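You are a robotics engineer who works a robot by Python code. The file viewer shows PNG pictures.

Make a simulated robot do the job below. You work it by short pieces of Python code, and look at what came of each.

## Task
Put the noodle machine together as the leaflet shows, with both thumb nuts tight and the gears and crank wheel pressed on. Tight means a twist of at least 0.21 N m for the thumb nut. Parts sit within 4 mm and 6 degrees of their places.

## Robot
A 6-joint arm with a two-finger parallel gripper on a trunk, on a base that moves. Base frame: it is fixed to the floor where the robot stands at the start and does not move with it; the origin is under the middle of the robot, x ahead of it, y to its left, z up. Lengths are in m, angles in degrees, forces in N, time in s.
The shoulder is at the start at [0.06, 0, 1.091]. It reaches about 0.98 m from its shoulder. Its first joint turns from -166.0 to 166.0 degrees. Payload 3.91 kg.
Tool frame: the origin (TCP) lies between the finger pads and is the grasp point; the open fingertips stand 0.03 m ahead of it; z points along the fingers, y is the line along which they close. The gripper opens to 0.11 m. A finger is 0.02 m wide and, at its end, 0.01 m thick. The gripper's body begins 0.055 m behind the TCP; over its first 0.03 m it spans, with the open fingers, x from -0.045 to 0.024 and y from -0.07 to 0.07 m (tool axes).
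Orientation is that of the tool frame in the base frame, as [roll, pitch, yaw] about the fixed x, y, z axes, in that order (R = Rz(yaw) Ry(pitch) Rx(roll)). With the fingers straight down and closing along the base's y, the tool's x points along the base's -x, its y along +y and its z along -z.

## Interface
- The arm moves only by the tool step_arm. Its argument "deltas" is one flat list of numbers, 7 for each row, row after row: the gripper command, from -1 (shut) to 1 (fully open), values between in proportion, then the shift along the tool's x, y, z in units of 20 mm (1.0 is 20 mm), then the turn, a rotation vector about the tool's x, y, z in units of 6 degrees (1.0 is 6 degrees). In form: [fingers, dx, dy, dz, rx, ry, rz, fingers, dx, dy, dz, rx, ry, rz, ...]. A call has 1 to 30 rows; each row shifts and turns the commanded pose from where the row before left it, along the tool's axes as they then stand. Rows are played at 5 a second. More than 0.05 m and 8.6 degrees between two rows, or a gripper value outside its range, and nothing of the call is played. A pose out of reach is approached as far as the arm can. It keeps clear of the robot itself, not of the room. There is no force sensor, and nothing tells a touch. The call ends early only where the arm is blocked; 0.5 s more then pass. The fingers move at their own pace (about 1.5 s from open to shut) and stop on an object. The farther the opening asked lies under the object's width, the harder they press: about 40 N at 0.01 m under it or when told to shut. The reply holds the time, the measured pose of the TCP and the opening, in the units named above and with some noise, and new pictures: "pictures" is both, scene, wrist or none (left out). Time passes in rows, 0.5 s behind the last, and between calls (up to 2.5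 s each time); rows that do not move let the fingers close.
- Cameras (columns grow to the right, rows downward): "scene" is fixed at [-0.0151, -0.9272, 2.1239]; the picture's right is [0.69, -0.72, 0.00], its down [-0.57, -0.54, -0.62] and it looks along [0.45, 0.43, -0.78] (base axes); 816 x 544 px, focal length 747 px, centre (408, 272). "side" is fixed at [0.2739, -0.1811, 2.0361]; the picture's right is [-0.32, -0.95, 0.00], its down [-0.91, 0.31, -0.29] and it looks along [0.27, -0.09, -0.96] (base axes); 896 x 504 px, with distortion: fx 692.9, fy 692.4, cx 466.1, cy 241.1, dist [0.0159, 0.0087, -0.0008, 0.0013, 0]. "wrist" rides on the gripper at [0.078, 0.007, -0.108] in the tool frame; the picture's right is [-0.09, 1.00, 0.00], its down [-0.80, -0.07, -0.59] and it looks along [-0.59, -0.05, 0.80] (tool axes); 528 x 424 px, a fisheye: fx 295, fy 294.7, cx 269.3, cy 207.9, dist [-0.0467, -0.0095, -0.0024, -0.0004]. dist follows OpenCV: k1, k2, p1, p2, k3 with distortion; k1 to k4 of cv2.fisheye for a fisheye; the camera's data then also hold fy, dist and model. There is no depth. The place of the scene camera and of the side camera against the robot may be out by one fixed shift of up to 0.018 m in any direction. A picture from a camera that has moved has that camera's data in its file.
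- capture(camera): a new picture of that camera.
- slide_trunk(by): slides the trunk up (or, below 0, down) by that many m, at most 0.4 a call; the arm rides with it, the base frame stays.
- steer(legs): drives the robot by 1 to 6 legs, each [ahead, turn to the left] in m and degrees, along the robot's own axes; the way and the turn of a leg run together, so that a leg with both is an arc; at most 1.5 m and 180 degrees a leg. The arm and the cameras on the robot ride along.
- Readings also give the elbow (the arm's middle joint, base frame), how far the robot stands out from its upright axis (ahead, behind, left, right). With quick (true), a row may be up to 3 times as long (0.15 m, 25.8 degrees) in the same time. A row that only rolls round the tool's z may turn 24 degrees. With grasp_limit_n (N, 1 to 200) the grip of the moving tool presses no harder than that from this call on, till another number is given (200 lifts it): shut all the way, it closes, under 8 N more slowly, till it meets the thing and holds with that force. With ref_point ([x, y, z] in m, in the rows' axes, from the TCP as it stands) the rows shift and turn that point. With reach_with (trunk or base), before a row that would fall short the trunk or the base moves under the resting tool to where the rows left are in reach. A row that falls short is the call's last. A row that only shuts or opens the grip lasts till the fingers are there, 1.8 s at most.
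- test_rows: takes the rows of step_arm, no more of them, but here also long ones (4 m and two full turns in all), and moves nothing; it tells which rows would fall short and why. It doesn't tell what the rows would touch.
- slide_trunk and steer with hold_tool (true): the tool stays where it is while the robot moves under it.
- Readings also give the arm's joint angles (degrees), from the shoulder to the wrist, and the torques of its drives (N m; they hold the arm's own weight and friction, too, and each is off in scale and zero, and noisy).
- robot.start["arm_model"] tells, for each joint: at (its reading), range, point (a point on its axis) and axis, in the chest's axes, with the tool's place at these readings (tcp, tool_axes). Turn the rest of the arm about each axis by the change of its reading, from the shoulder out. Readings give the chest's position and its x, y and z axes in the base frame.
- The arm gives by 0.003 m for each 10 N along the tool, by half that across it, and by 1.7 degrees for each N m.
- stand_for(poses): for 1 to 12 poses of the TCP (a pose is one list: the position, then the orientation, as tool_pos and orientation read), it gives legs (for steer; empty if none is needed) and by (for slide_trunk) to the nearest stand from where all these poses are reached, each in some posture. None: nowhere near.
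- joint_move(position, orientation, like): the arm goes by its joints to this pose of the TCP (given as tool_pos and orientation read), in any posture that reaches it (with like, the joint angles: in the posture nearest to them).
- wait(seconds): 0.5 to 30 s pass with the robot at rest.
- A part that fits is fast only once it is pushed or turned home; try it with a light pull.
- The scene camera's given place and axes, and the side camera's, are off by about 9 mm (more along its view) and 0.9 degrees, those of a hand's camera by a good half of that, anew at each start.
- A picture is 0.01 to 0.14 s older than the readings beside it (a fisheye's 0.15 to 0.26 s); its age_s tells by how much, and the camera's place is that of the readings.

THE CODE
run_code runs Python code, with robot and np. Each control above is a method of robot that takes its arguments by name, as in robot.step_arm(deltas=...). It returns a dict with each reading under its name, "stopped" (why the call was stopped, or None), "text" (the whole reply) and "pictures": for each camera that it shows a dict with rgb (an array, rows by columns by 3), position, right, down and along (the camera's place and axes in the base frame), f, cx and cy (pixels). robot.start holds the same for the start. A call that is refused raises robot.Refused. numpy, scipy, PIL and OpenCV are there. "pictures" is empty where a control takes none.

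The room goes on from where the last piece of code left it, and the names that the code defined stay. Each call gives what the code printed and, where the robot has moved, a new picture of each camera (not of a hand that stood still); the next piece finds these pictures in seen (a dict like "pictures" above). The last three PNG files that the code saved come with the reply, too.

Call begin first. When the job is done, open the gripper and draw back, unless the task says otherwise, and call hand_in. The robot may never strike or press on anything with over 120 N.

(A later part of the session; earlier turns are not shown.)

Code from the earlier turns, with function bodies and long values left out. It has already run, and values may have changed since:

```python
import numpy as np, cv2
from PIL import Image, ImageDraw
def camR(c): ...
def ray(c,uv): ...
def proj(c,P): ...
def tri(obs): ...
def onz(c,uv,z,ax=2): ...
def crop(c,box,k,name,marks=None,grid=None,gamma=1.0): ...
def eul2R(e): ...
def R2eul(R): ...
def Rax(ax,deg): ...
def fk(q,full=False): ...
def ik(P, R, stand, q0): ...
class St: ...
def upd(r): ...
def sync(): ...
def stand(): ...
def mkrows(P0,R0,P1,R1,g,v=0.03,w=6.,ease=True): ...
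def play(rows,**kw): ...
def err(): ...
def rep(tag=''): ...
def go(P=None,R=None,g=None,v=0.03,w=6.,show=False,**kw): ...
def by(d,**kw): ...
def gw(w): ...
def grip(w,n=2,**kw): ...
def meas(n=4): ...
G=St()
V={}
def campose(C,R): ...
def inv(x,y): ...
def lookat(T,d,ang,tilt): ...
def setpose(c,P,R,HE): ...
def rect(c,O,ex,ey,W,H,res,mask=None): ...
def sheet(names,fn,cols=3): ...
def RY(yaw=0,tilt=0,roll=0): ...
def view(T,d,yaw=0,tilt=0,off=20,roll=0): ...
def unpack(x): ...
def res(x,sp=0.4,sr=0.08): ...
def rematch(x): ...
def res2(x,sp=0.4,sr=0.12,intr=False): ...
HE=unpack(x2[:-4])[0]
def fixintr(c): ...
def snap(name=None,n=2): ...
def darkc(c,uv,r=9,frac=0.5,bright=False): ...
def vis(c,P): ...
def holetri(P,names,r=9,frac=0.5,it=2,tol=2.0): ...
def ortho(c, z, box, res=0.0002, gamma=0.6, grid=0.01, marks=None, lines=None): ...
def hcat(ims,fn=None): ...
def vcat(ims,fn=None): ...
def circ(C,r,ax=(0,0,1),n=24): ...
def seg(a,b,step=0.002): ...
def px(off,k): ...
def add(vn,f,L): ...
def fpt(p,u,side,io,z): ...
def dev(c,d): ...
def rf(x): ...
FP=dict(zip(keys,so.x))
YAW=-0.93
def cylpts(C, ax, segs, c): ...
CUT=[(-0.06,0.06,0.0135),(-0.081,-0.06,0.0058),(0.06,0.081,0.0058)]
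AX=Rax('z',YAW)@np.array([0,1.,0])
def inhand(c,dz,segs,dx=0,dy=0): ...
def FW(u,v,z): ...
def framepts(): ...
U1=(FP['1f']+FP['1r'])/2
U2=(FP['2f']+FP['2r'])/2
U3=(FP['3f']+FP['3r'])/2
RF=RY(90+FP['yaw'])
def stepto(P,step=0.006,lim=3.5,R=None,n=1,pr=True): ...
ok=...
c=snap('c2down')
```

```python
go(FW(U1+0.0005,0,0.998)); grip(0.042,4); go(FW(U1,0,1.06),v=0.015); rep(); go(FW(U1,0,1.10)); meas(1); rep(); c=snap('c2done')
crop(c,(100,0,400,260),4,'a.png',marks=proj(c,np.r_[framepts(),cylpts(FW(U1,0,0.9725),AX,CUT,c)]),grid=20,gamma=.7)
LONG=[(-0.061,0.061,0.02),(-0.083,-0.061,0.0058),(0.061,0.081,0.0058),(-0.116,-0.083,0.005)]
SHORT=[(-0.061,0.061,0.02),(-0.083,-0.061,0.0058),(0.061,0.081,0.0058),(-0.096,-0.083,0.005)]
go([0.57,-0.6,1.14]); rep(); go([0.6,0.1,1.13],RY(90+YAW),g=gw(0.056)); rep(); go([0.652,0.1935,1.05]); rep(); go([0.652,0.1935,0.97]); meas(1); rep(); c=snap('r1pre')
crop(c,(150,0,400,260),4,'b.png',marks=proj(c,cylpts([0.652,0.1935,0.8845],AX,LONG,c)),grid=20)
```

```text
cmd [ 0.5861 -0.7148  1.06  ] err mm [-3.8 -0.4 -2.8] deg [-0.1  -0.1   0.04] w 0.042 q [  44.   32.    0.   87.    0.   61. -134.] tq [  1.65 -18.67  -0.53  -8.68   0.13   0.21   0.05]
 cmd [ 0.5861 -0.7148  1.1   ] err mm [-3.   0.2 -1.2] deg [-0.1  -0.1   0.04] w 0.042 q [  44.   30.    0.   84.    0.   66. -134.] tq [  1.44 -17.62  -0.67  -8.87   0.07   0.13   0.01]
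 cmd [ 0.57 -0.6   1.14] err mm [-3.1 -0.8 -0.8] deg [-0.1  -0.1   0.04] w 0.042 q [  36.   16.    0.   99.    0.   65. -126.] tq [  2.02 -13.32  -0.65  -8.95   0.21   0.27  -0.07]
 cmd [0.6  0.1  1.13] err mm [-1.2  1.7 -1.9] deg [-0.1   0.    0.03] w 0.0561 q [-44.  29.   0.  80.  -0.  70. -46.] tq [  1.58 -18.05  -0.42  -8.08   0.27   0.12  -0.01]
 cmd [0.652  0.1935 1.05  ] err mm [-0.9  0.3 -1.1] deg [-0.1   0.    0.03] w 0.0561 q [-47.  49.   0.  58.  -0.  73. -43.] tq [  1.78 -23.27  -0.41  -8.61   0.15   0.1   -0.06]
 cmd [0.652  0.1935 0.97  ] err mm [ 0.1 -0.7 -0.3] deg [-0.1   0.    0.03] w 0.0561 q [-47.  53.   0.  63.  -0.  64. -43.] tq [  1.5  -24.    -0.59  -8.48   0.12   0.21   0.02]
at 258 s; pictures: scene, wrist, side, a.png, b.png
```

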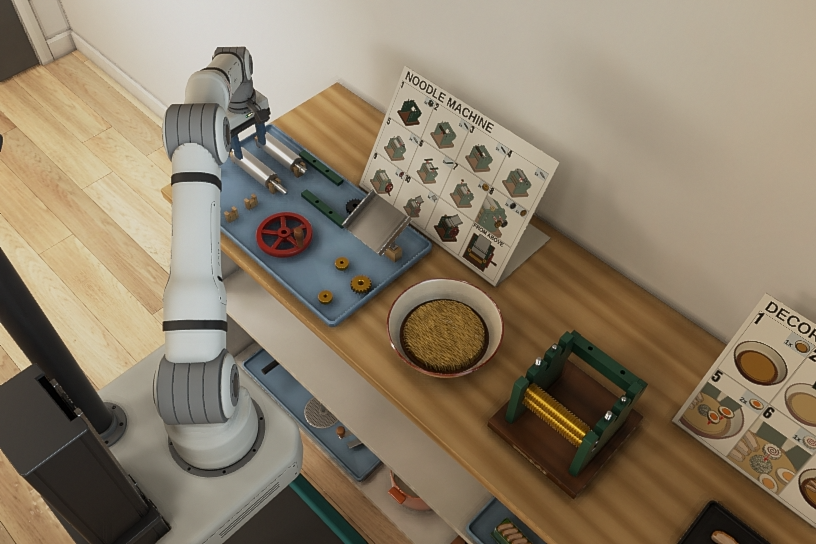

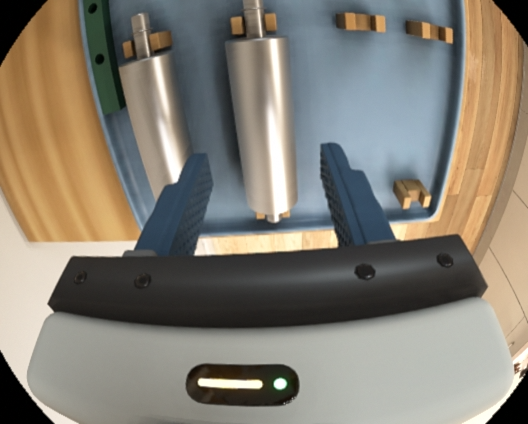

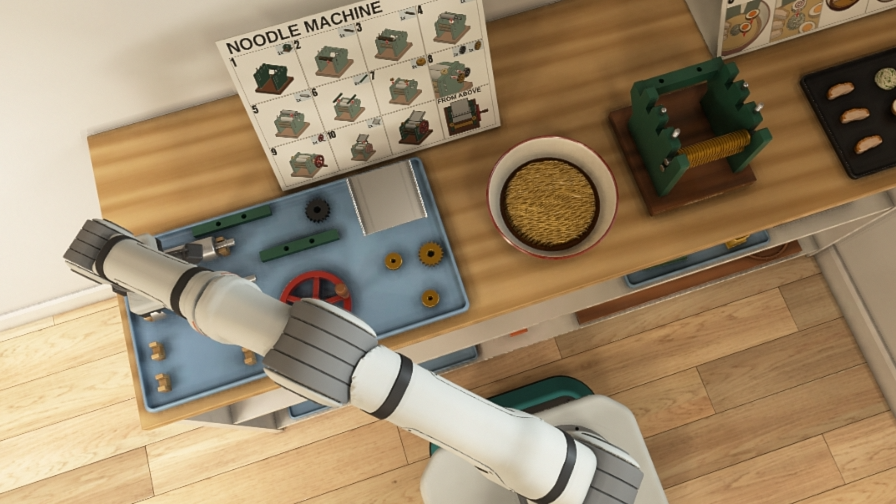

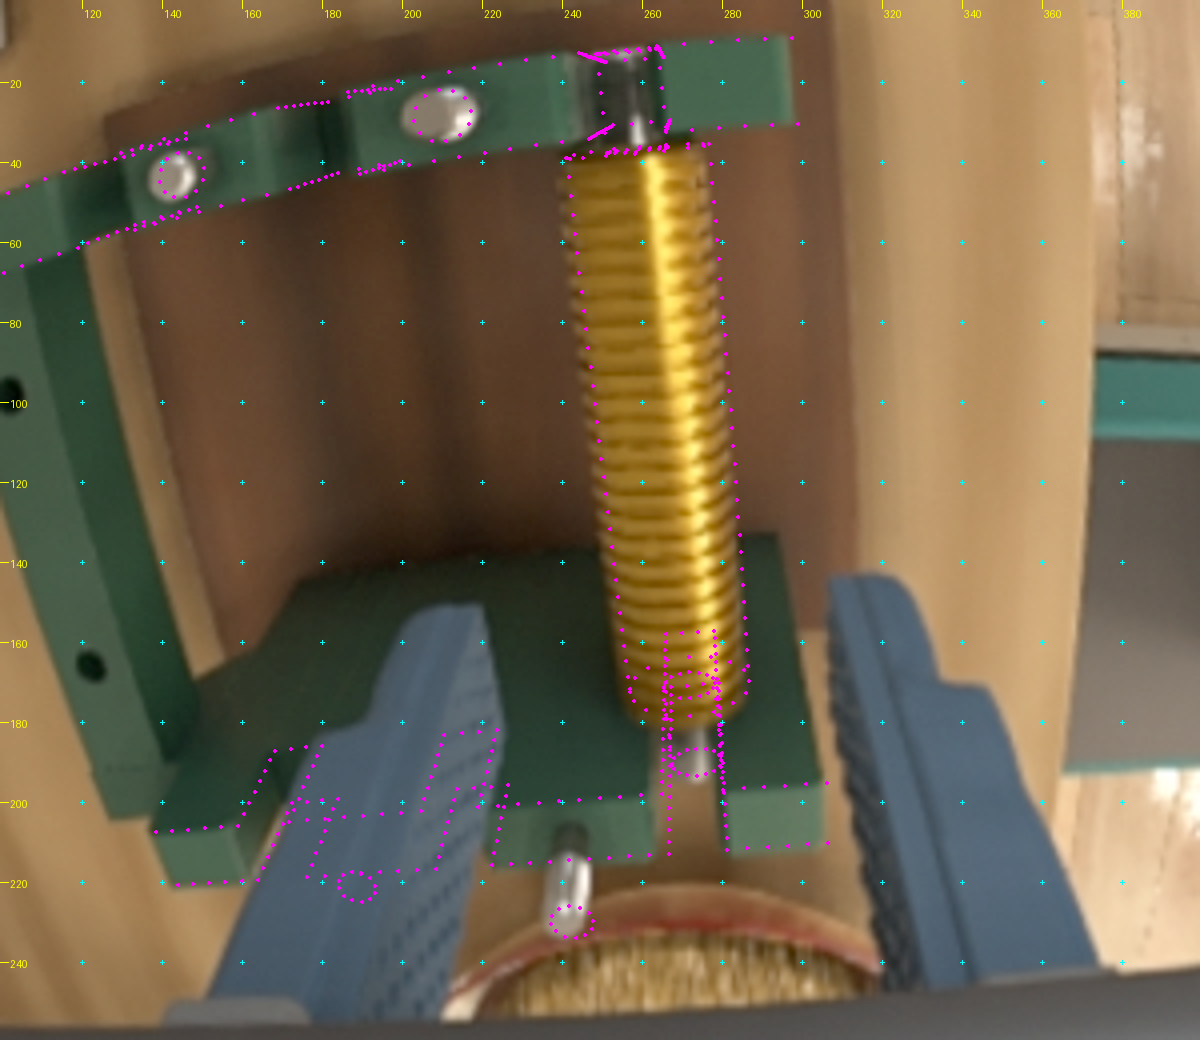

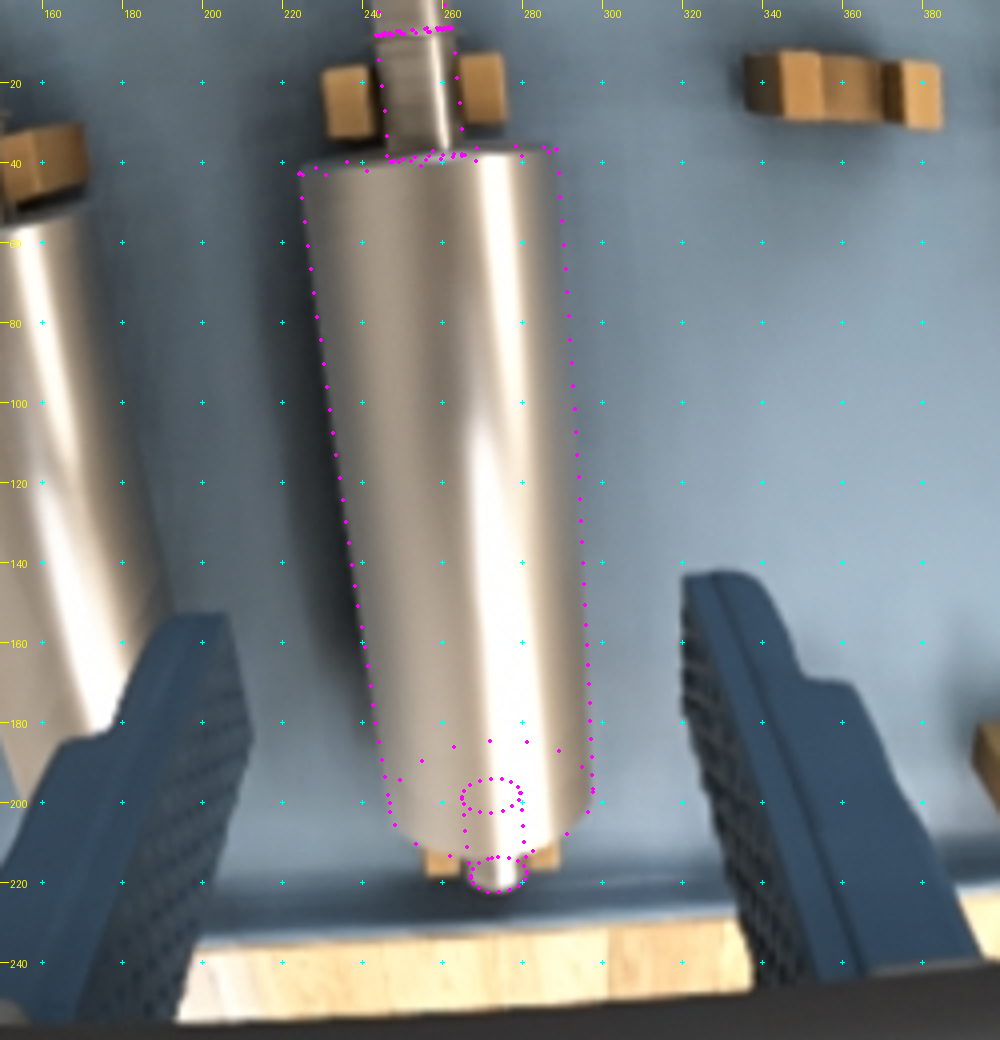

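```python
go([0.652,0.1935,0.9065],v=0.015); grip(0.0,3); meas(1); rep('gripped')
by([0,0,0.03],v=0.008); by([0,0,0.08]); meas(1); rep(); c=snap('r1up')
crop(c,(150,0,400,260),4,'a.png',marks=inhand(c,0.023,LONG),grid=20)
go([0.62,0.15,1.14]); go([0.60,-0.3,1.15]); go(FW(U2,0,1.13),RF); go(FW(U2,0,1.05),v=0.015); meas(1); rep(); c=snap('r1above')
crop(c,(100,0,400,260),4,'b.png',marks=proj(c,framepts()),grid=20,gamma=.7)
```

```text
gripped cmd [0.652  0.1935 0.9065] err mm [ 0.  -0.7 -2.9] deg [-0.   -0.2   0.03] w 0.0388 q [-47.  58.   0.  64.  -0.  58. -43.] tq [  0.2  -23.21  -0.5   -6.97   0.66   0.68   0.04]
 cmd [0.652  0.1935 1.0165] err mm [-0.5  1.4 -2.4] deg [-0.1   0.    0.03] w 0.0388 q [-47.  50.   0.  60.  -0.  69. -43.] tq [  1.57 -30.87  -0.43 -14.04   0.06   0.19   0.01]
 cmd [ 0.6367 -0.7156  1.05  ] err mm [-2.3 -0.1 -3. ] deg [0.   0.   0.04] w 0.0388 q [  41.   38.    0.   79.    0.   63. -131.] tq [  1.36 -26.96  -0.38 -13.39   0.29   0.24   0.02]
at 281 s; pictures: scene, wrist, side, a.png, b.png
```

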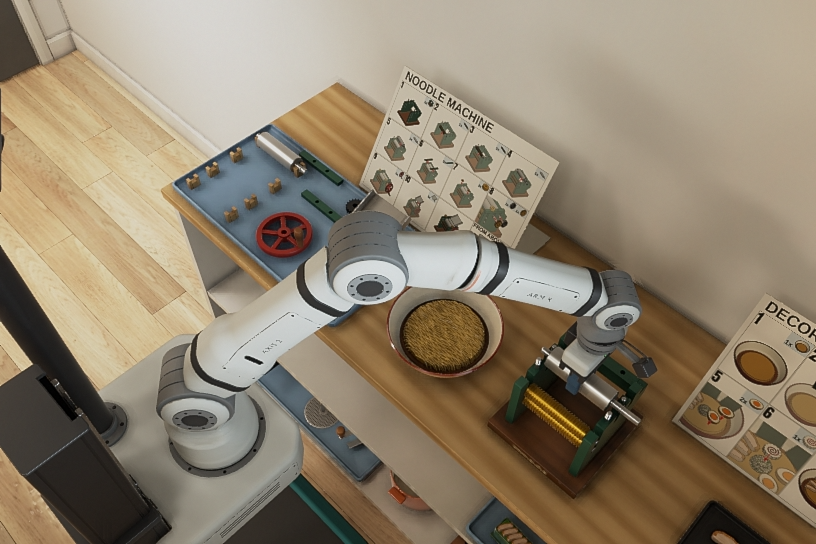

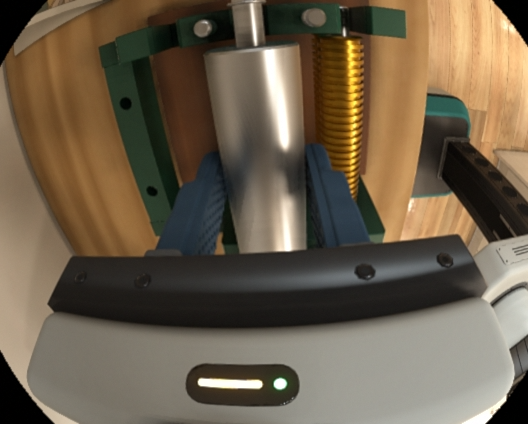

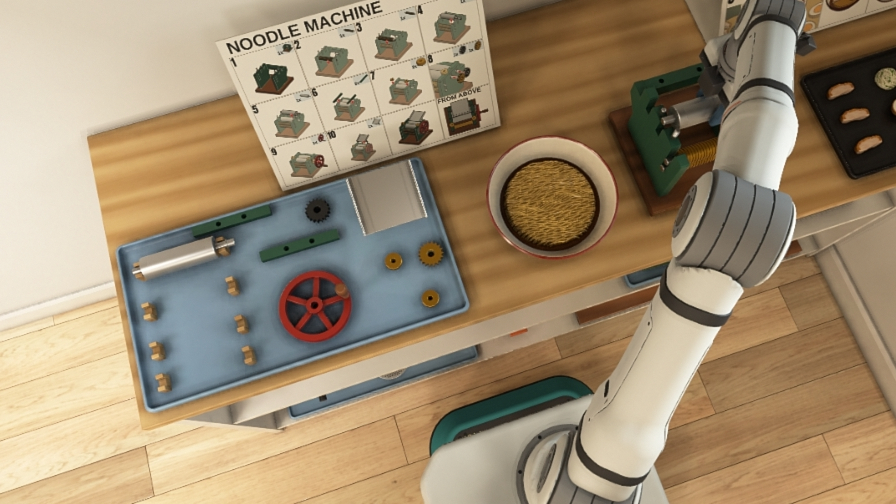

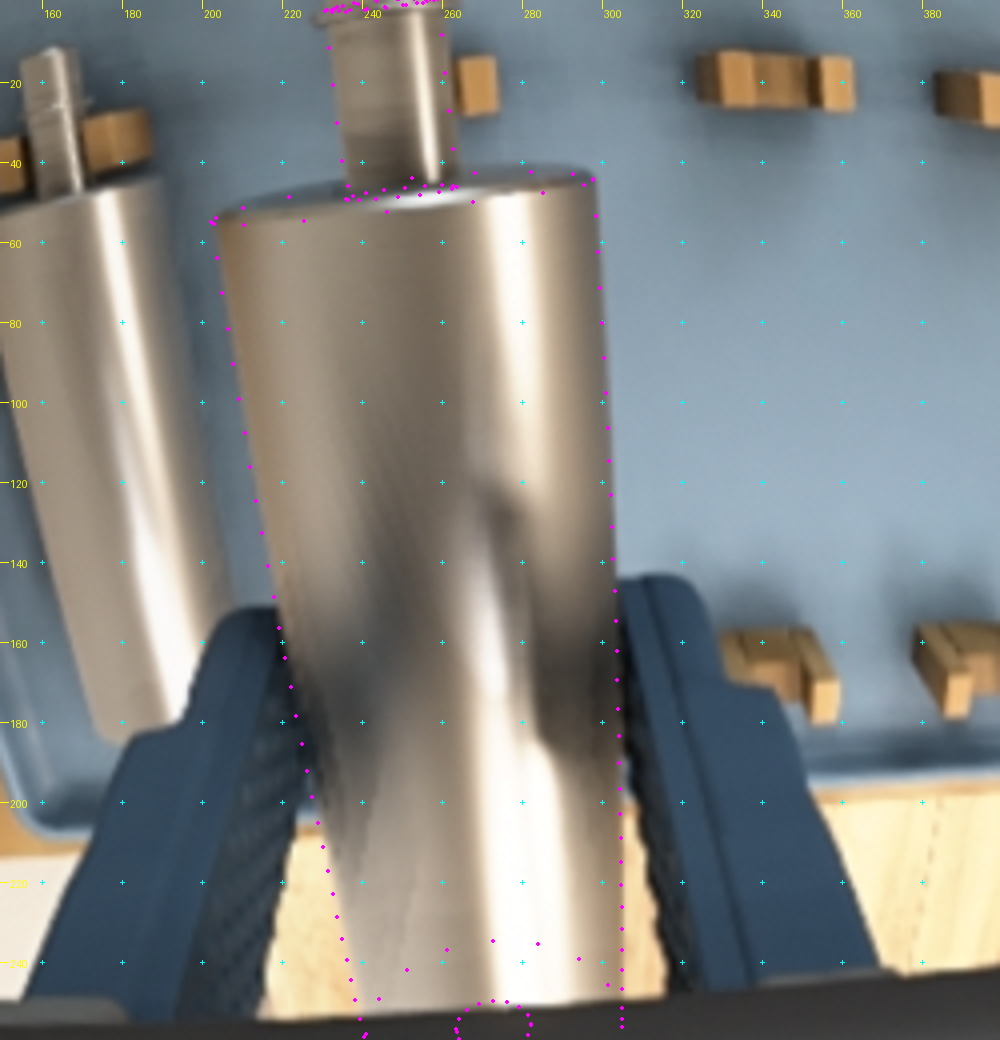

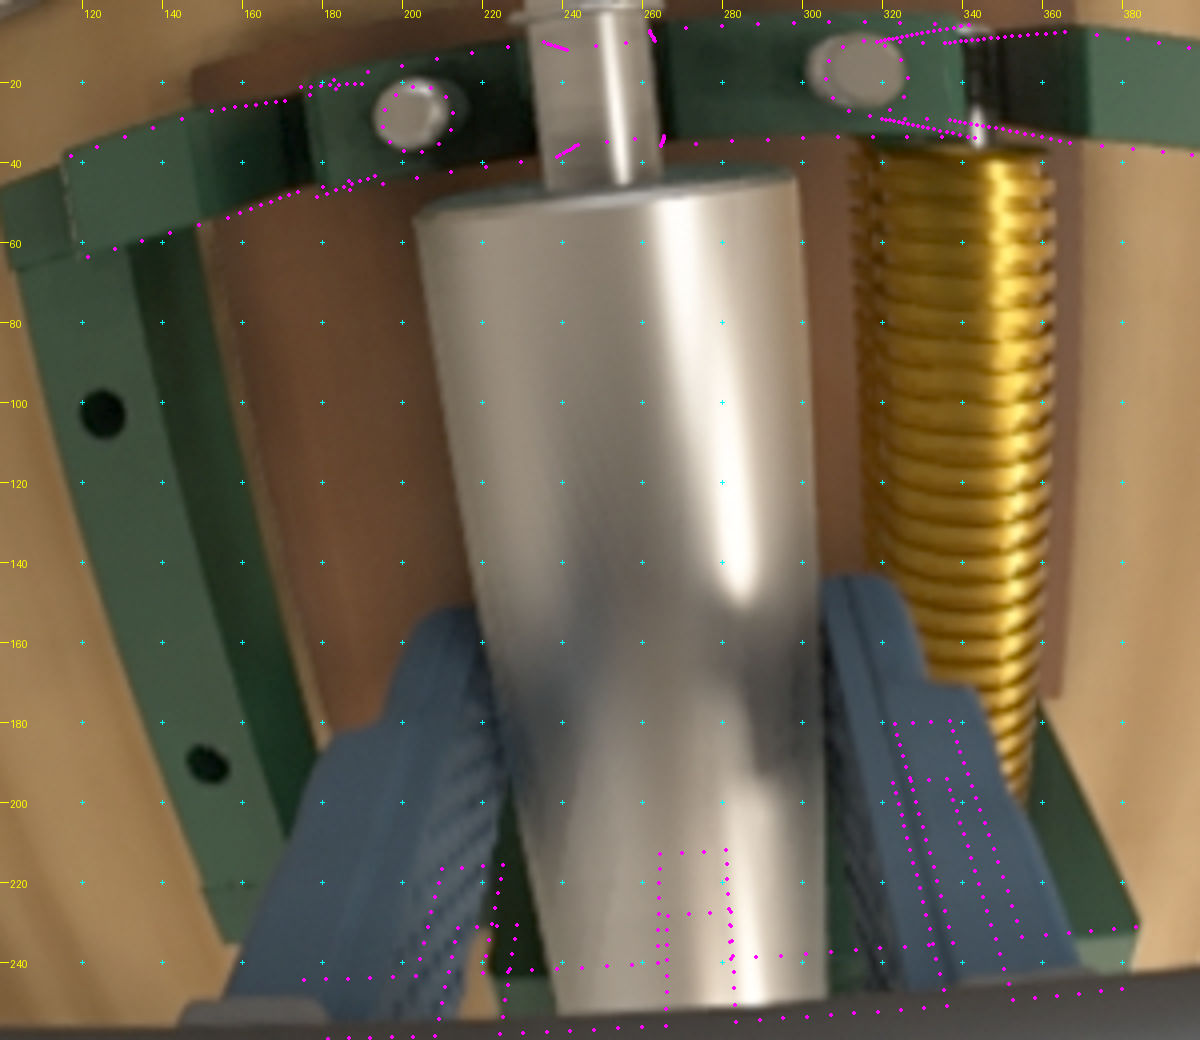

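```python
def stepto(P,step=0.006,dtq=2.5,n=1,pr=True):
    # stops when the shoulder+elbow torque changes by more than dtq
    P=np.array(P,float); P0=G.P.copy(); N=max(1,int(np.ceil(np.linalg.norm(P-P0)/step-1e-6)))
    meas(1); t0=G.tq.copy()
    for i in range(1,N+1):
        play(mkrows(G.P,G.R,P0+(P-P0)*i/N,G.R,G.g,v=max(0.002,step/2),ease=False))
        meas(n); e,a=err()
        if pr: print(G.P.round(4),'e',e.round(1),'a',a.round(1),'tq',G.tq[[0,1,3,4,5,6]].round(2),'w',G.w)
        if G.tq[1]-t0[1]>dtq: print('contact'); return False
    return True
go(FW(U2+0.0005,-0.0012,1.045))
ok=stepto(FW(U2+0.0005,-0.0012,1.016),0.005,dtq=4)
if ok: ok=stepto(FW(U2+0.0005,-0.0012,1.004),0.002,dtq=5.5)
c=snap('r1down'); crop(c,(100,0,400,260),4,'b.png',marks=proj(c,framepts()),grid=20,gamma=.7)
```

```text
[ 0.6371 -0.7168  1.0402] e [-1.3  1.4 -1.8] a [0.1 0.1 0. ] tq [  1.39 -27.65 -13.34   0.05   0.18   0.07] w 0.0388
[ 0.6371 -0.7168  1.0353] e [ 0.1  1.6 -1.4] a [0.1 0.1 0. ] tq [  1.63 -27.28 -13.38   0.1    0.16   0.04] w 0.0388
[ 0.6371 -0.7168  1.0305] e [-0.6  1.6 -1.2] a [0.1 0.1 0. ] tq [  1.56 -27.8  -13.44   0.07   0.16   0.01] w 0.0388
[ 0.6371 -0.7168  1.0257] e [-2.5  1.  -1.9] a [0.1 0.1 0. ] tq [  1.51 -27.5  -13.4    0.07   0.17   0.07] w 0.0388
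[ 0.6371 -0.7168  1.0208] e [-1.8  0.5 -1.4] a [0.1 0.1 0. ] tq [  1.38 -27.57 -13.22   0.1    0.12   0.03] w 0.0388
[ 0.6371 -0.7168  1.016 ] e [-1.5  0.6 -1.2] a [0.1 0.1 0. ] tq [  1.77 -27.45 -13.03   0.05   0.13   0.04] w 0.0388
[ 0.6371 -0.7168  1.014 ] e [-1.4  1.3  0.3] a [0.1 0.1 0. ] tq [  1.67 -27.56 -13.33   0.1    0.14   0.01] w 0.0388
[ 0.6371 -0.7168  1.012 ] e [-1.1  0.5 -0.7] a [0.1 0.1 0. ] tq [  1.59 -27.54 -13.24   0.07   0.15   0.02] w 0.0388
[ 0.6371 -0.7168  1.01  ] e [-1.6  1.1 -1.5] a [0.1 0.1 0. ] tq [  1.65 -27.62 -13.32   0.08   0.15  -0.01] w 0.0388
[ 0.6371 -0.7168  1.008 ] e [-1.2  0.6 -0.3] a [-0.1 -0.1  0. ] tq [  1.38 -27.09 -12.05  -0.21  -0.06   0.11] w 0.0388
[ 0.6371 -0.7168  1.006 ] e [-1.5  0.7  1.7] a [-0.1 -0.1  0. ] tq [  1.41 -23.05 -10.33   0.56   0.35  -0.06] w 0.0388
[ 0.6371 -0.7168  1.004 ] e [-1.6  0.7  3.7] a [-0.1 -0.1  0. ] tq [  1.2  -20.42  -8.04  -0.01  -0.26   0.17] w 0.0388
contact
at 296 s; pictures: scene, wrist, side, b.png
```

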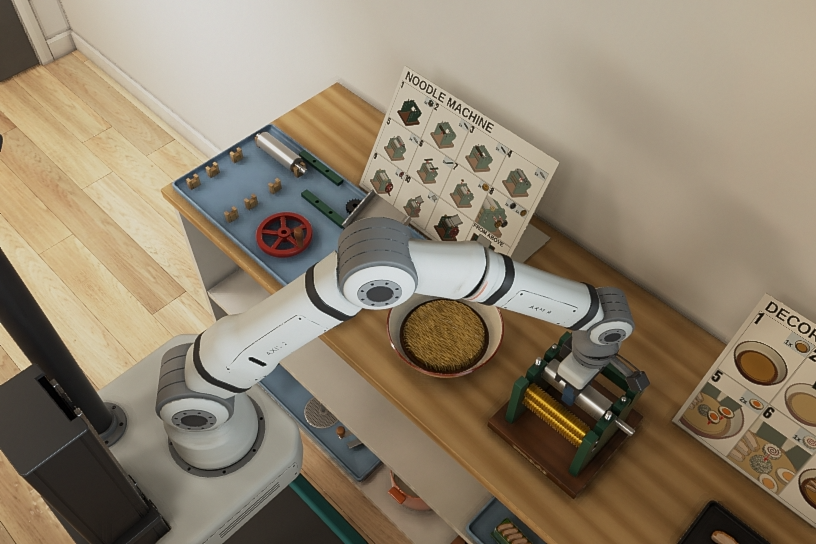

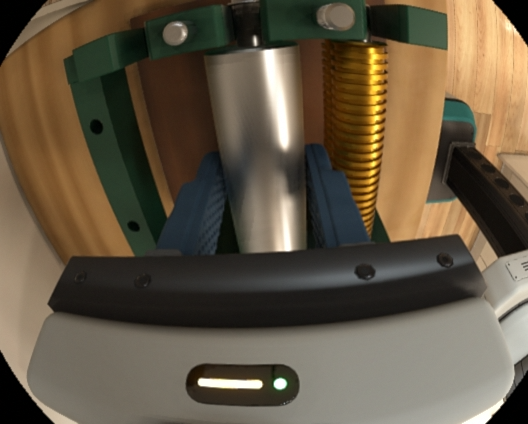

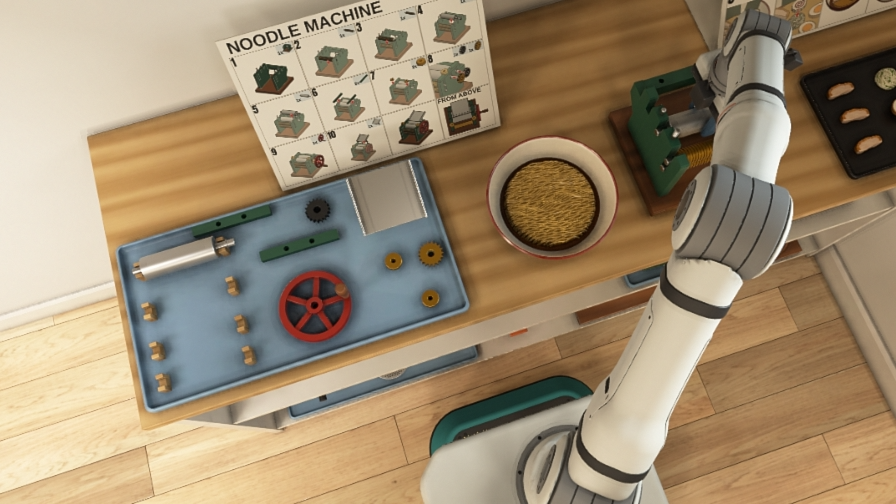

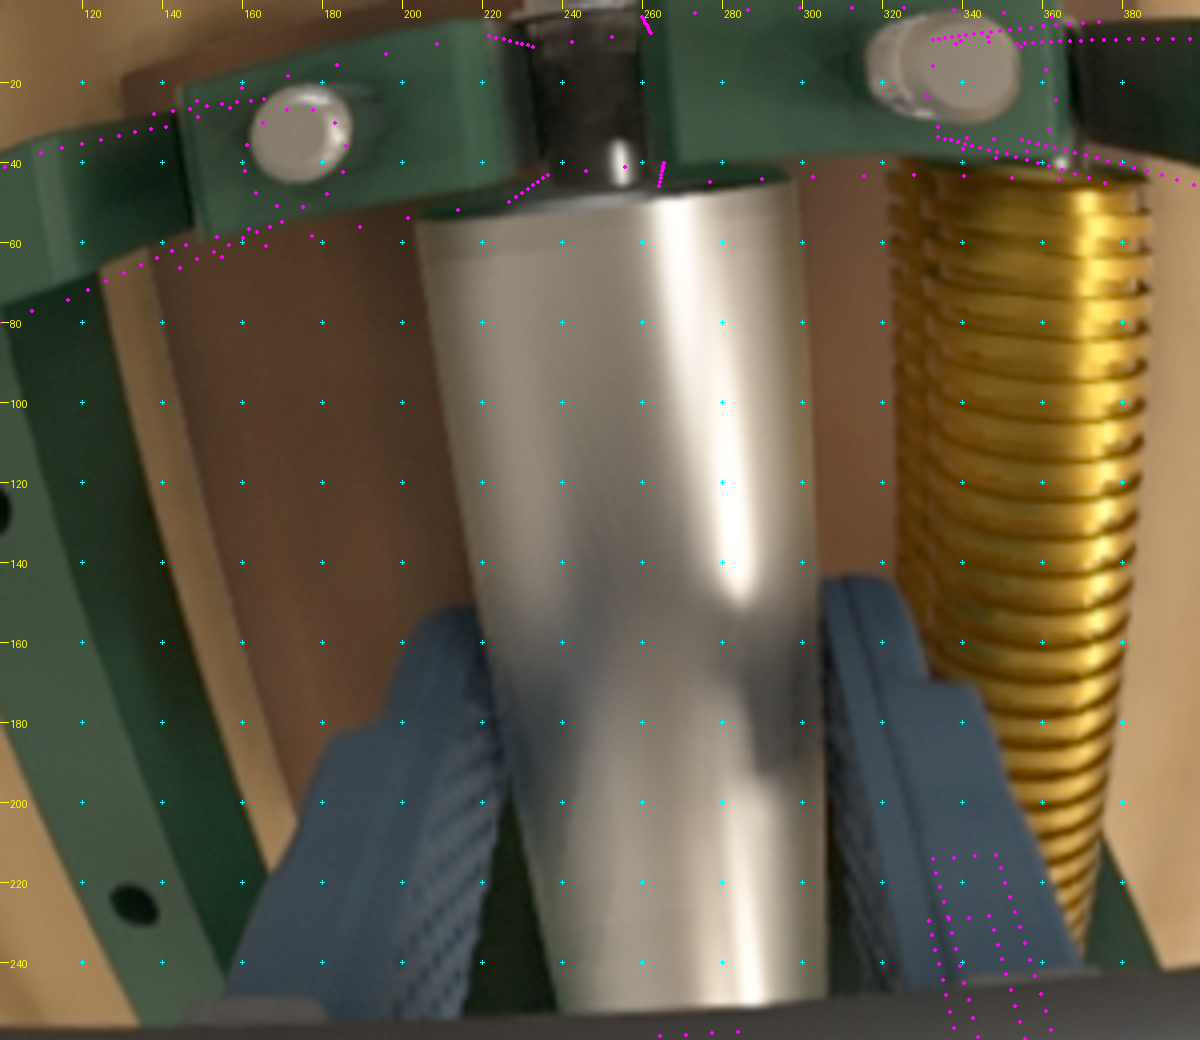

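```python
go(FW(U2+0.0005,-0.0012,1.006)); grip(0.046,4); meas(1); rep(); go(FW(U2,-0.001,1.06),v=0.012); go(FW(U3,0,1.10),g=gw(0.056)); meas(1); rep(); c=snap('r1done')
crop(c,(130,0,430,260),4,'a.png',marks=proj(c,np.r_[framepts(),cylpts(FW(U2,0,0.984),AX,LONG,c)]),grid=20,gamma=.7)
cT=setpose(dict(c),np.zeros(3),np.eye(3),HE)
# finger profile on the plane x=+0.01
im=rect(dict(cT,rgb=c['rgb']),[0.01,0.02,0.035],[0,1,0],[0,0,-1],0.04,0.08,0.0001); im=Image.fromarray((255*(im/255.)**.6).astype(np.uint8)); d=ImageDraw.Draw(im)
for yy in np.arange(0.02,0.06,0.005):
    for zz in np.arange(-0.045,0.035,0.005): X,Y=(yy-0.02)/0.0001,(0.035-zz)/0.0001; d.ellipse([X-1,Y-1,X+1,Y+1],fill=(255,0,255))
im.save('b.png')
```

```text
cmd [ 0.6371 -0.7168  1.006 ] err mm [-2.   1.  -0.6] deg [-0.1  -0.1   0.04] w 0.0462 q [  41.   40.    0.   81.   -0.   58. -130.] tq [  1.66 -20.36  -0.59  -7.84   0.09   0.15   0.02]
 cmd [ 0.6793 -0.7163  1.1   ] err mm [-1.7  0.4 -0.5] deg [-0.1  -0.1   0.04] w 0.0561 q [  38.   40.    0.   66.   -0.   74. -128.] tq [  1.54 -21.51  -0.49  -8.75   0.09   0.06  -0.01]
at 301 s; pictures: scene, wrist, side, a.png, b.png
```

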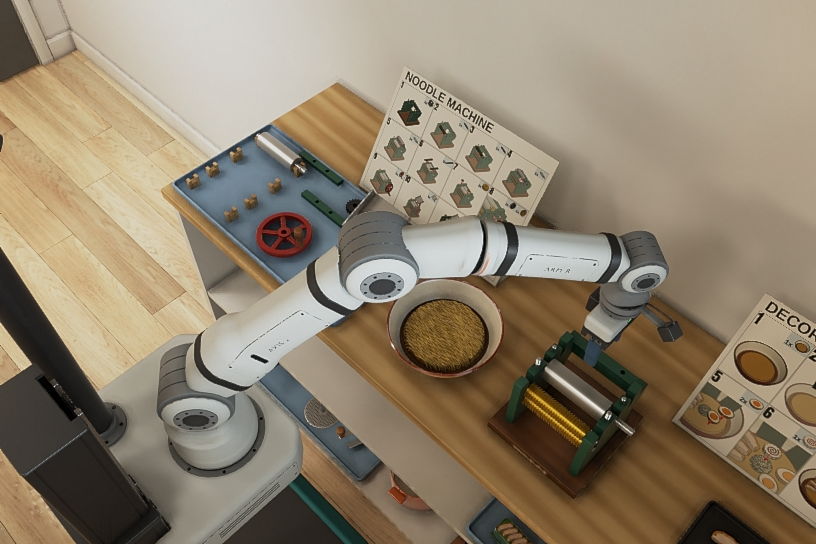

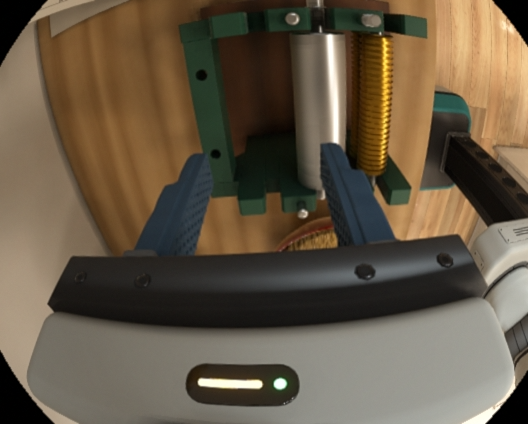

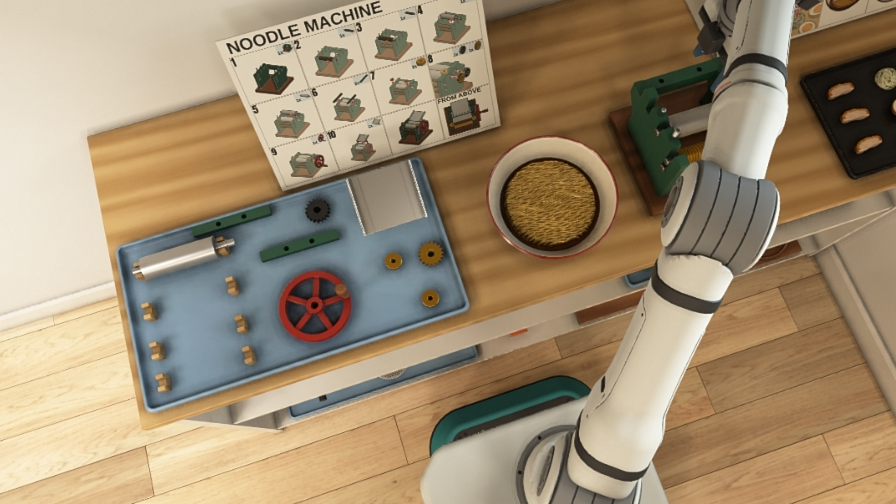

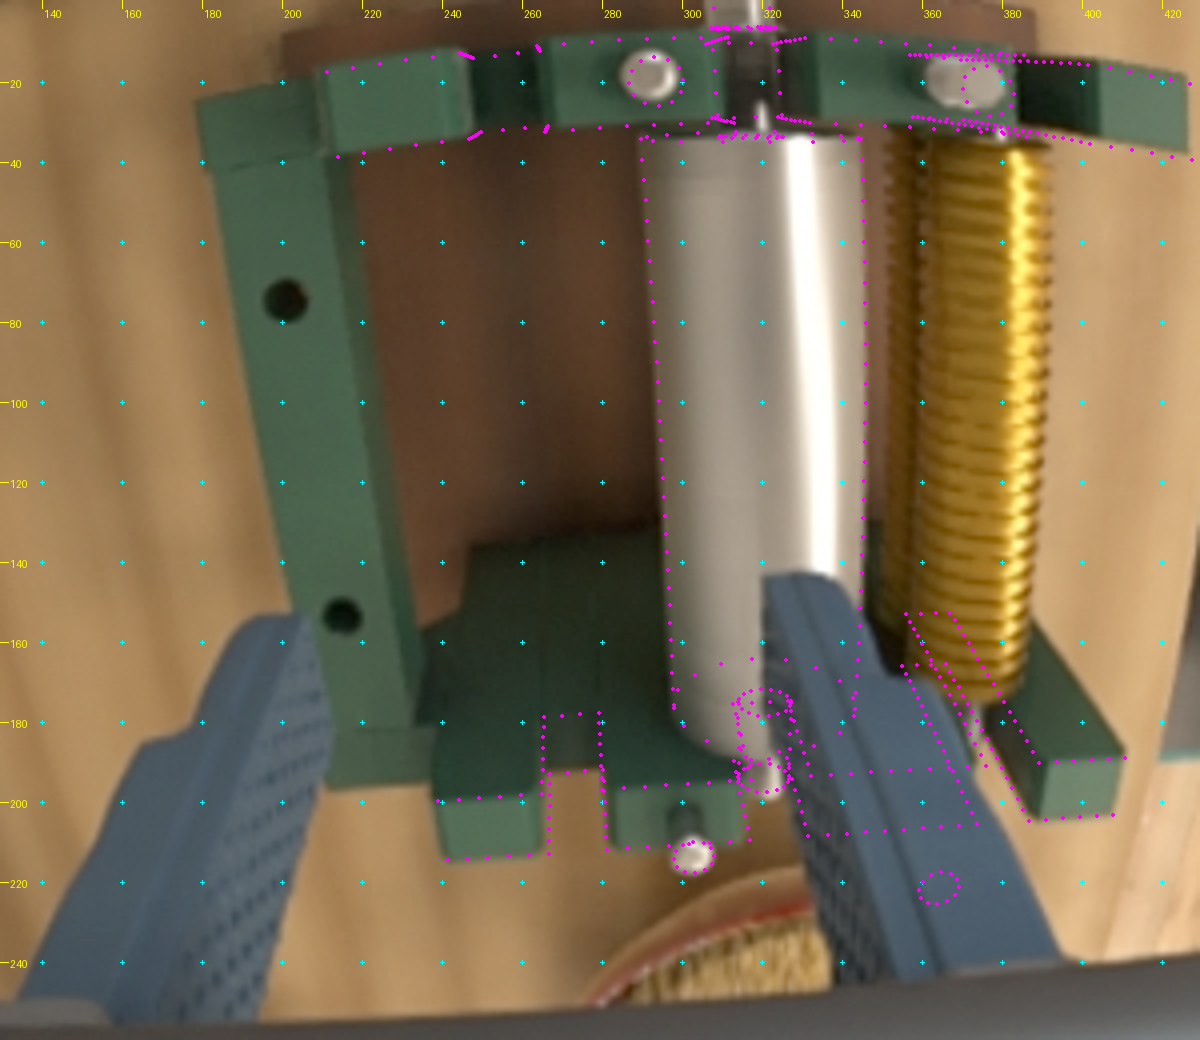

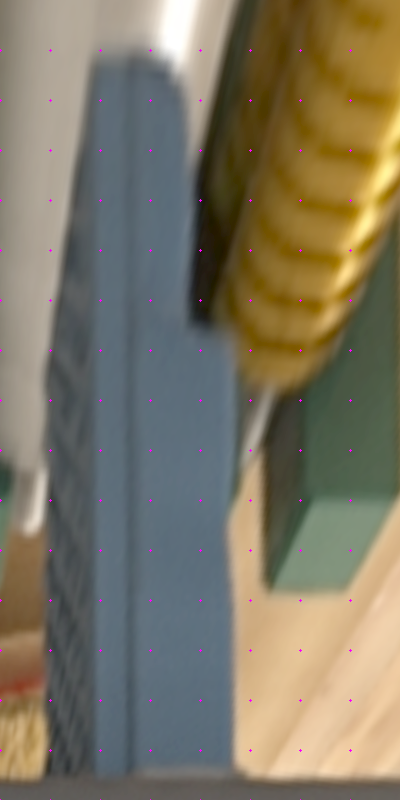

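```python
def toF(P): 
    P=np.array(P); return (P-np.array([FP['X'],FP['Y'],0]))@Rax('z',FP['yaw'])
c=V['r1done']; f=px((130,0),4)
for p in [(322,180),(390,680),(222,200),(310,680)]: print(toF(onz(c,f(*p),0.979)))
UC=0.0585
def clear(th,h,e,op):
    t=np.radians(th); C=np.array([U3,0.984+h]); z=np.array([-np.sin(t),-np.cos(t)]); yv=np.array([np.cos(t),-np.sin(t)])
    prof=[(0,e),(0.005,e),(0.01,e),(0.01,e-0.009),(0.01,e-0.018),(0.01,e-0.027),(0.015,e-0.027),(0.015,e-0.04)]
    prof=np.concatenate([np.linspace(a,b,6) for a,b in zip(prof[:-1],prof[1:])])
    fr=C-(0.02+op+prof[:,:1])*yv+prof[:,1:]*z; re=C+(0.02+op+prof[:,:1])*yv+prof[:,1:]*z
    d1=np.linalg.norm(fr-[U2,0.984],axis=1).min()-0.02
    dx=np.maximum(UC-re[:,0],re[:,0]-0.08); dz=re[:,1]-0.979; d2=np.where((dx>0)&(dz>0),np.hypot(dx,dz),np.maximum(dx,dz)).min()
    return d1*1000,d2*1000
for th in (0,15,20,25,30,35,40,45):
    row=[]
    for e in (0.004,0.006):
        hs=[h for h in np.arange(0,0.03,0.0005) if min(clear(th,h,e,0.0015))>0.5]; row.append((hs[0],np.round(clear(th,hs[0],e,0.0015),1)))
    R=Rax(AX,th)@RF; P=FW(U3,0,0.984)-R[:,2]*0.025
    out=[]
    for st in [stand(),(0.14,-0.3,-0.8,1.09),(0.14,-0.3,-0.8,1.18),(0.11,-0.6,0,1.09),(0.11,-0.6,0,1.18)]:
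        q,er=ik(P,R,st,G.q); out.append((int(q[3]),int(q[5]),round(er)))
    print(th,R[:,2].round(2),row,out)
```

```text
[ 0.0599 -0.0594  0.979 ]
[0.0623 0.0514 0.979 ]
[ 0.0798 -0.059   0.979 ]
[0.0803 0.0495 0.979 ]
0 [ 0.  0. -1.] [(np.float64(0.021500000000000002), array([ 0.8, 22.8])), (np.float64(0.0235), array([ 0.8, 22.8]))] [(71, 63, 0), (77, 60, 0), (80, 50, 0), (103, 49, 0), (106, 38, 0)]
15 [-0.26  0.   -0.97] [(np.float64(0.013000000000000001), array([0.6, 8.3])), (np.float64(0.0155), array([0.8, 9.1]))] [(56, 82, 0), (64, 78, 0), (67, 69, 0), (91, 68, 0), (93, 58, 0)]
20 [-0.34  0.01 -0.94] [(np.float64(0.01), array([0.7, 6.7])), (np.float64(0.0125), array([0.8, 7.5]))] [(50, 89, 0), (59, 84, 0), (62, 75, 0), (87, 74, 0), (89, 64, 0)]
25 [-0.42  0.01 -0.91] [(np.float64(0.007), array([0.8, 5.5])), (np.float64(0.0095), array([0.9, 6.5]))] [(43, 96, 0), (54, 90, 0), (57, 82, 0), (83, 80, 0), (85, 71, 0)]
30 [-0.5   0.01 -0.87] [(np.float64(0.0035), array([0.7, 3.2])), (np.float64(0.006), array([0.7, 4.5]))] [(35, 103, 0), (49, 97, 0), (51, 88, 0), (79, 86, 0), (80, 77, 0)]
35 [-0.57  0.01 -0.82] [(np.float64(0.001), array([1.5, 0.9])), (np.float64(0.0025), array([0.6, 1.6]))] [(23, 113, 0), (42, 103, 0), (45, 95, 0), (74, 92, 0), (76, 84, 0)]
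40 [-0.64  0.01 -0.77] [(np.float64(0.0025), array([5.4, 0.7])), (np.float64(0.003), array([3.7, 0.6]))] [(23, 114, 10), (35, 110, 0), (37, 103, 0), (70, 98, 0), (71, 90, 0)]
45 [-0.71  0.01 -0.71] [(np.float64(0.0055), array([10.1,  0.8])), (np.float64(0.006500000000000001), array([8.8, 0.5]))] [(25, 114, 21), (31, 114, 5), (26, 112, 0), (66, 104, 0), (67, 96, 0)]
at 301 s; pictures: none, as the robot has not moved
```

```python
go([0.62,-0.6,1.15]); go([0.62,0.1,1.13],RY(90+YAW),g=gw(0.056)); go([0.727,0.1925,1.03]); go([0.727,0.1925,0.97]); meas(1); rep(); c=snap('r2pre')
crop(c,(150,0,400,260),4,'b.png',marks=proj(c,cylpts([0.727,0.1925,0.8835],AX,SHORT,c)),grid=20)
```

```text
cmd [0.727  0.1925 0.97  ] err mm [-3.3 -0.7 -0.5] deg [-0.1  -0.1   0.03] w 0.0561 q [-43.  64.   0.  41.  -0.  75. -47.] tq [  1.52 -25.71  -0.49  -8.63   0.1    0.19   0.06]
at 313 s; pictures: scene, wrist, side, b.png
```

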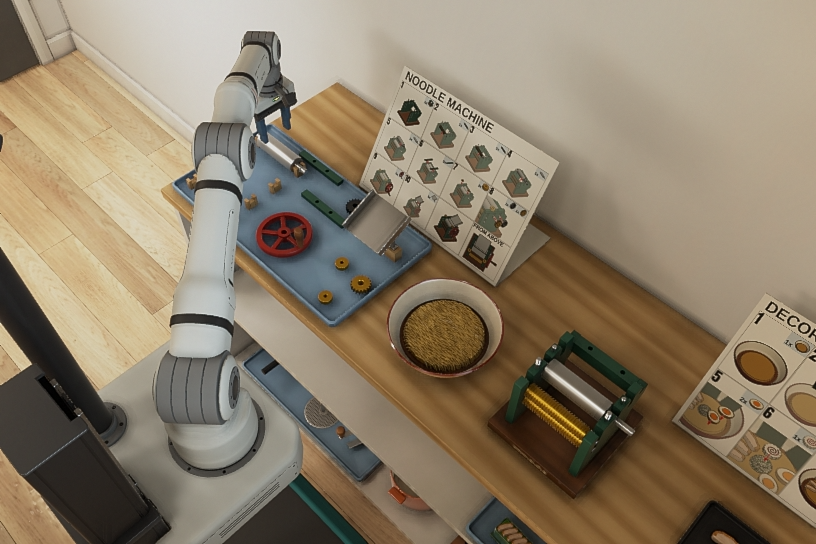

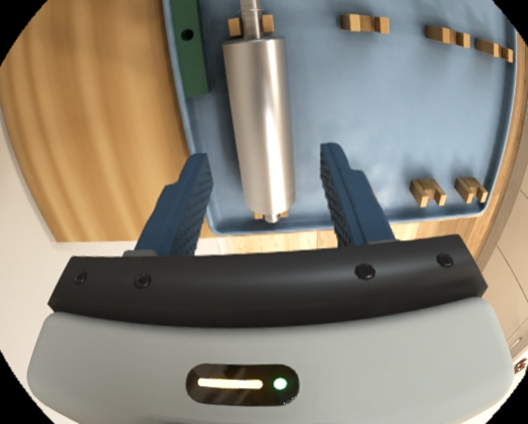

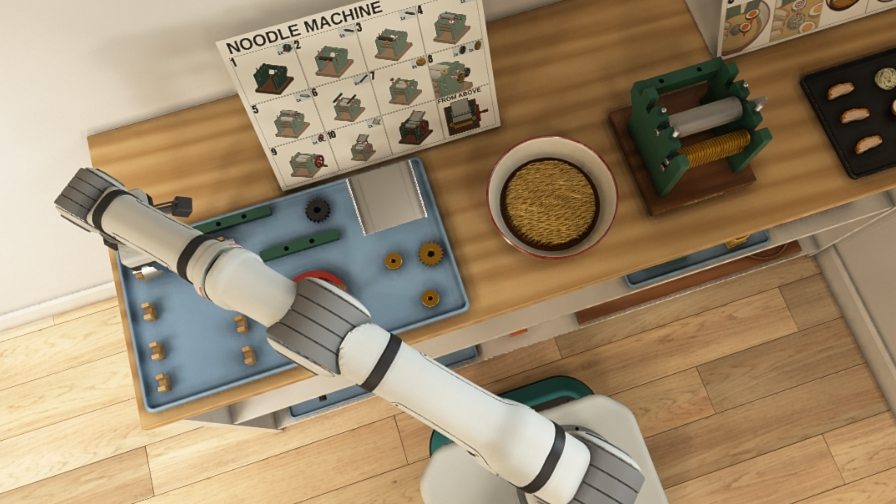

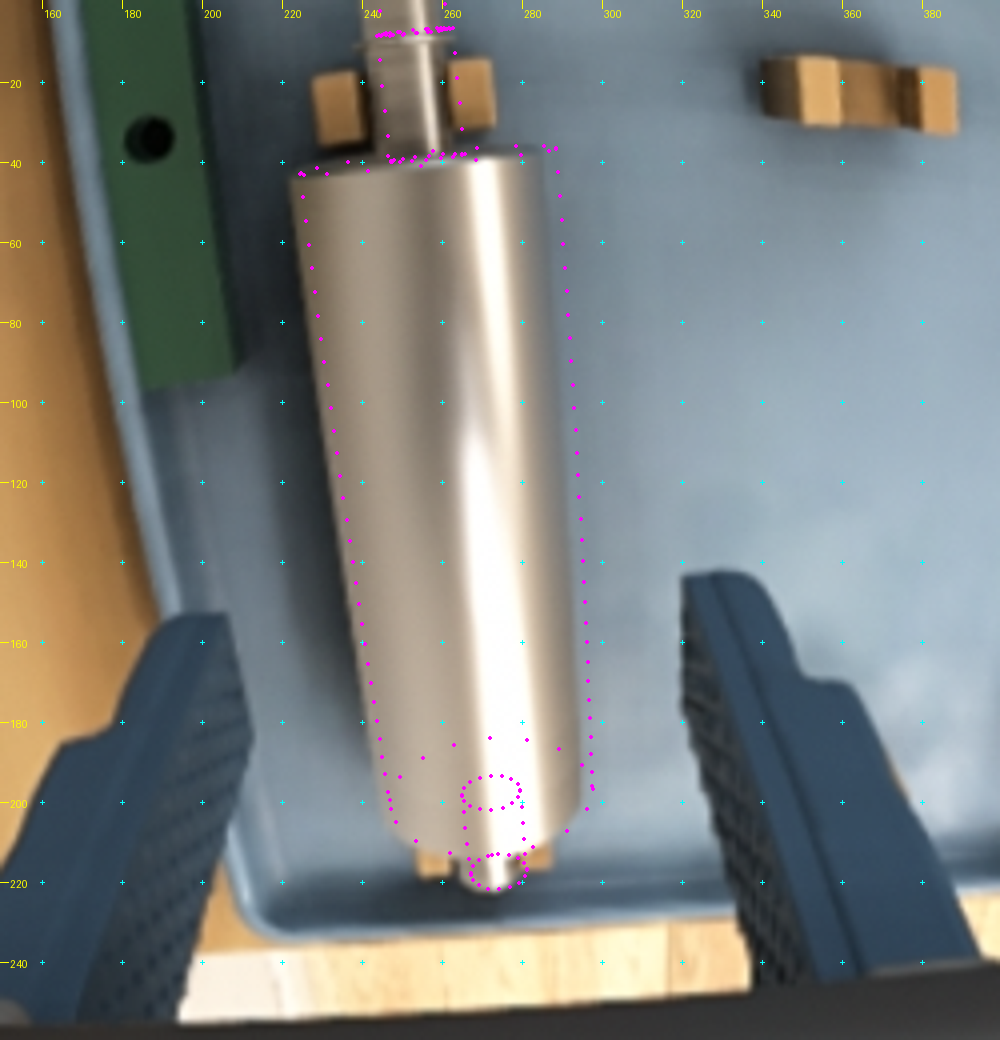

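```python
go([0.7286,0.193,0.97]); go([0.7286,0.193,0.908],v=0.015); grip(0.0,3); meas(1); rep('gripped')
by([0,0,0.03],v=0.008); by([0,0,0.06]); meas(1); rep(); c=snap('r2up')
crop(c,(150,0,400,260),4,'a.png',marks=inhand(c,0.025,SHORT),grid=20)
AXF=Rax('z',FP['yaw'])@np.array([0,1.,0])
def tiltpose(u,v,z,th,dz=0.025):
    R=Rax(AXF,th)@RF; return FW(u,v,z)-R[:,2]*dz,R
for z,th in [(1.08,5),(1.03,20),(1.0,25),(0.987,33)]:
    print(ik(*tiltpose(U3,0,z,th),stand(),[40,40,0,60,0,80,-130]))
go([0.62,0.13,1.13]); go([0.60,-0.3,1.15]); go(FW(U3,0,1.13),RF); go(*tiltpose(U3,-0.001,1.028,18),v=0.012,w=3); meas(1); rep(); c=snap('r2above')
crop(c,(100,0,400,260),4,'b.png',marks=proj(c,framepts()),grid=20,gamma=.7)
```

```text
gripped cmd [0.7286 0.193  0.908 ] err mm [-0.8 -0.4 -1.4] deg [-0.1  -0.3   0.03] w 0.0389 q [-43.  68.   0.  42.  -0.  69. -47.] tq [  0.22 -25.14  -0.42  -7.06   0.71   0.88   0.03]
 cmd [0.7286 0.193  0.998 ] err mm [-1.  -0.2 -1.4] deg [0.   0.   0.13] w 0.0389 q [-42.  63.   0.  38.  -0.  79. -47.] tq [  1.58 -34.1   -0.37 -14.43   0.09   0.2    0.03]
(array([  37.3015,   43.6184,    0.    ,   59.0076,   -3.0605,   81.3793, -126.6035]), np.float64(4.73781059925395e-13))
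(array([  34.4826,   55.3178,    0.    ,   46.6915,  -11.1715,   94.6324, -123.6209]), np.float64(1.1097707401966482e-12))
(array([  33.6677,   60.4079,    0.    ,   42.5033,  -13.6481,   98.1028, -122.9497]), np.float64(4.3473031791123385e-13))
(array([  32.4969,   69.3017,    0.    ,   28.9591,  -18.0314,  109.5632, -124.2079]), np.float64(3.4600457088246385e-13))
 cmd [ 0.687  -0.7174  1.0518] err mm [-1.6  1.9 -2. ] deg [-0.01 -0.3  -0.16] w 0.0389 q [  35.   53.    0.   51.  -10.   90. -124.] tq [  1.7  -31.4   -0.6  -13.14  -0.82   1.38   0.02]
at 335 s; pictures: scene, wrist, side, a.png, b.png
```

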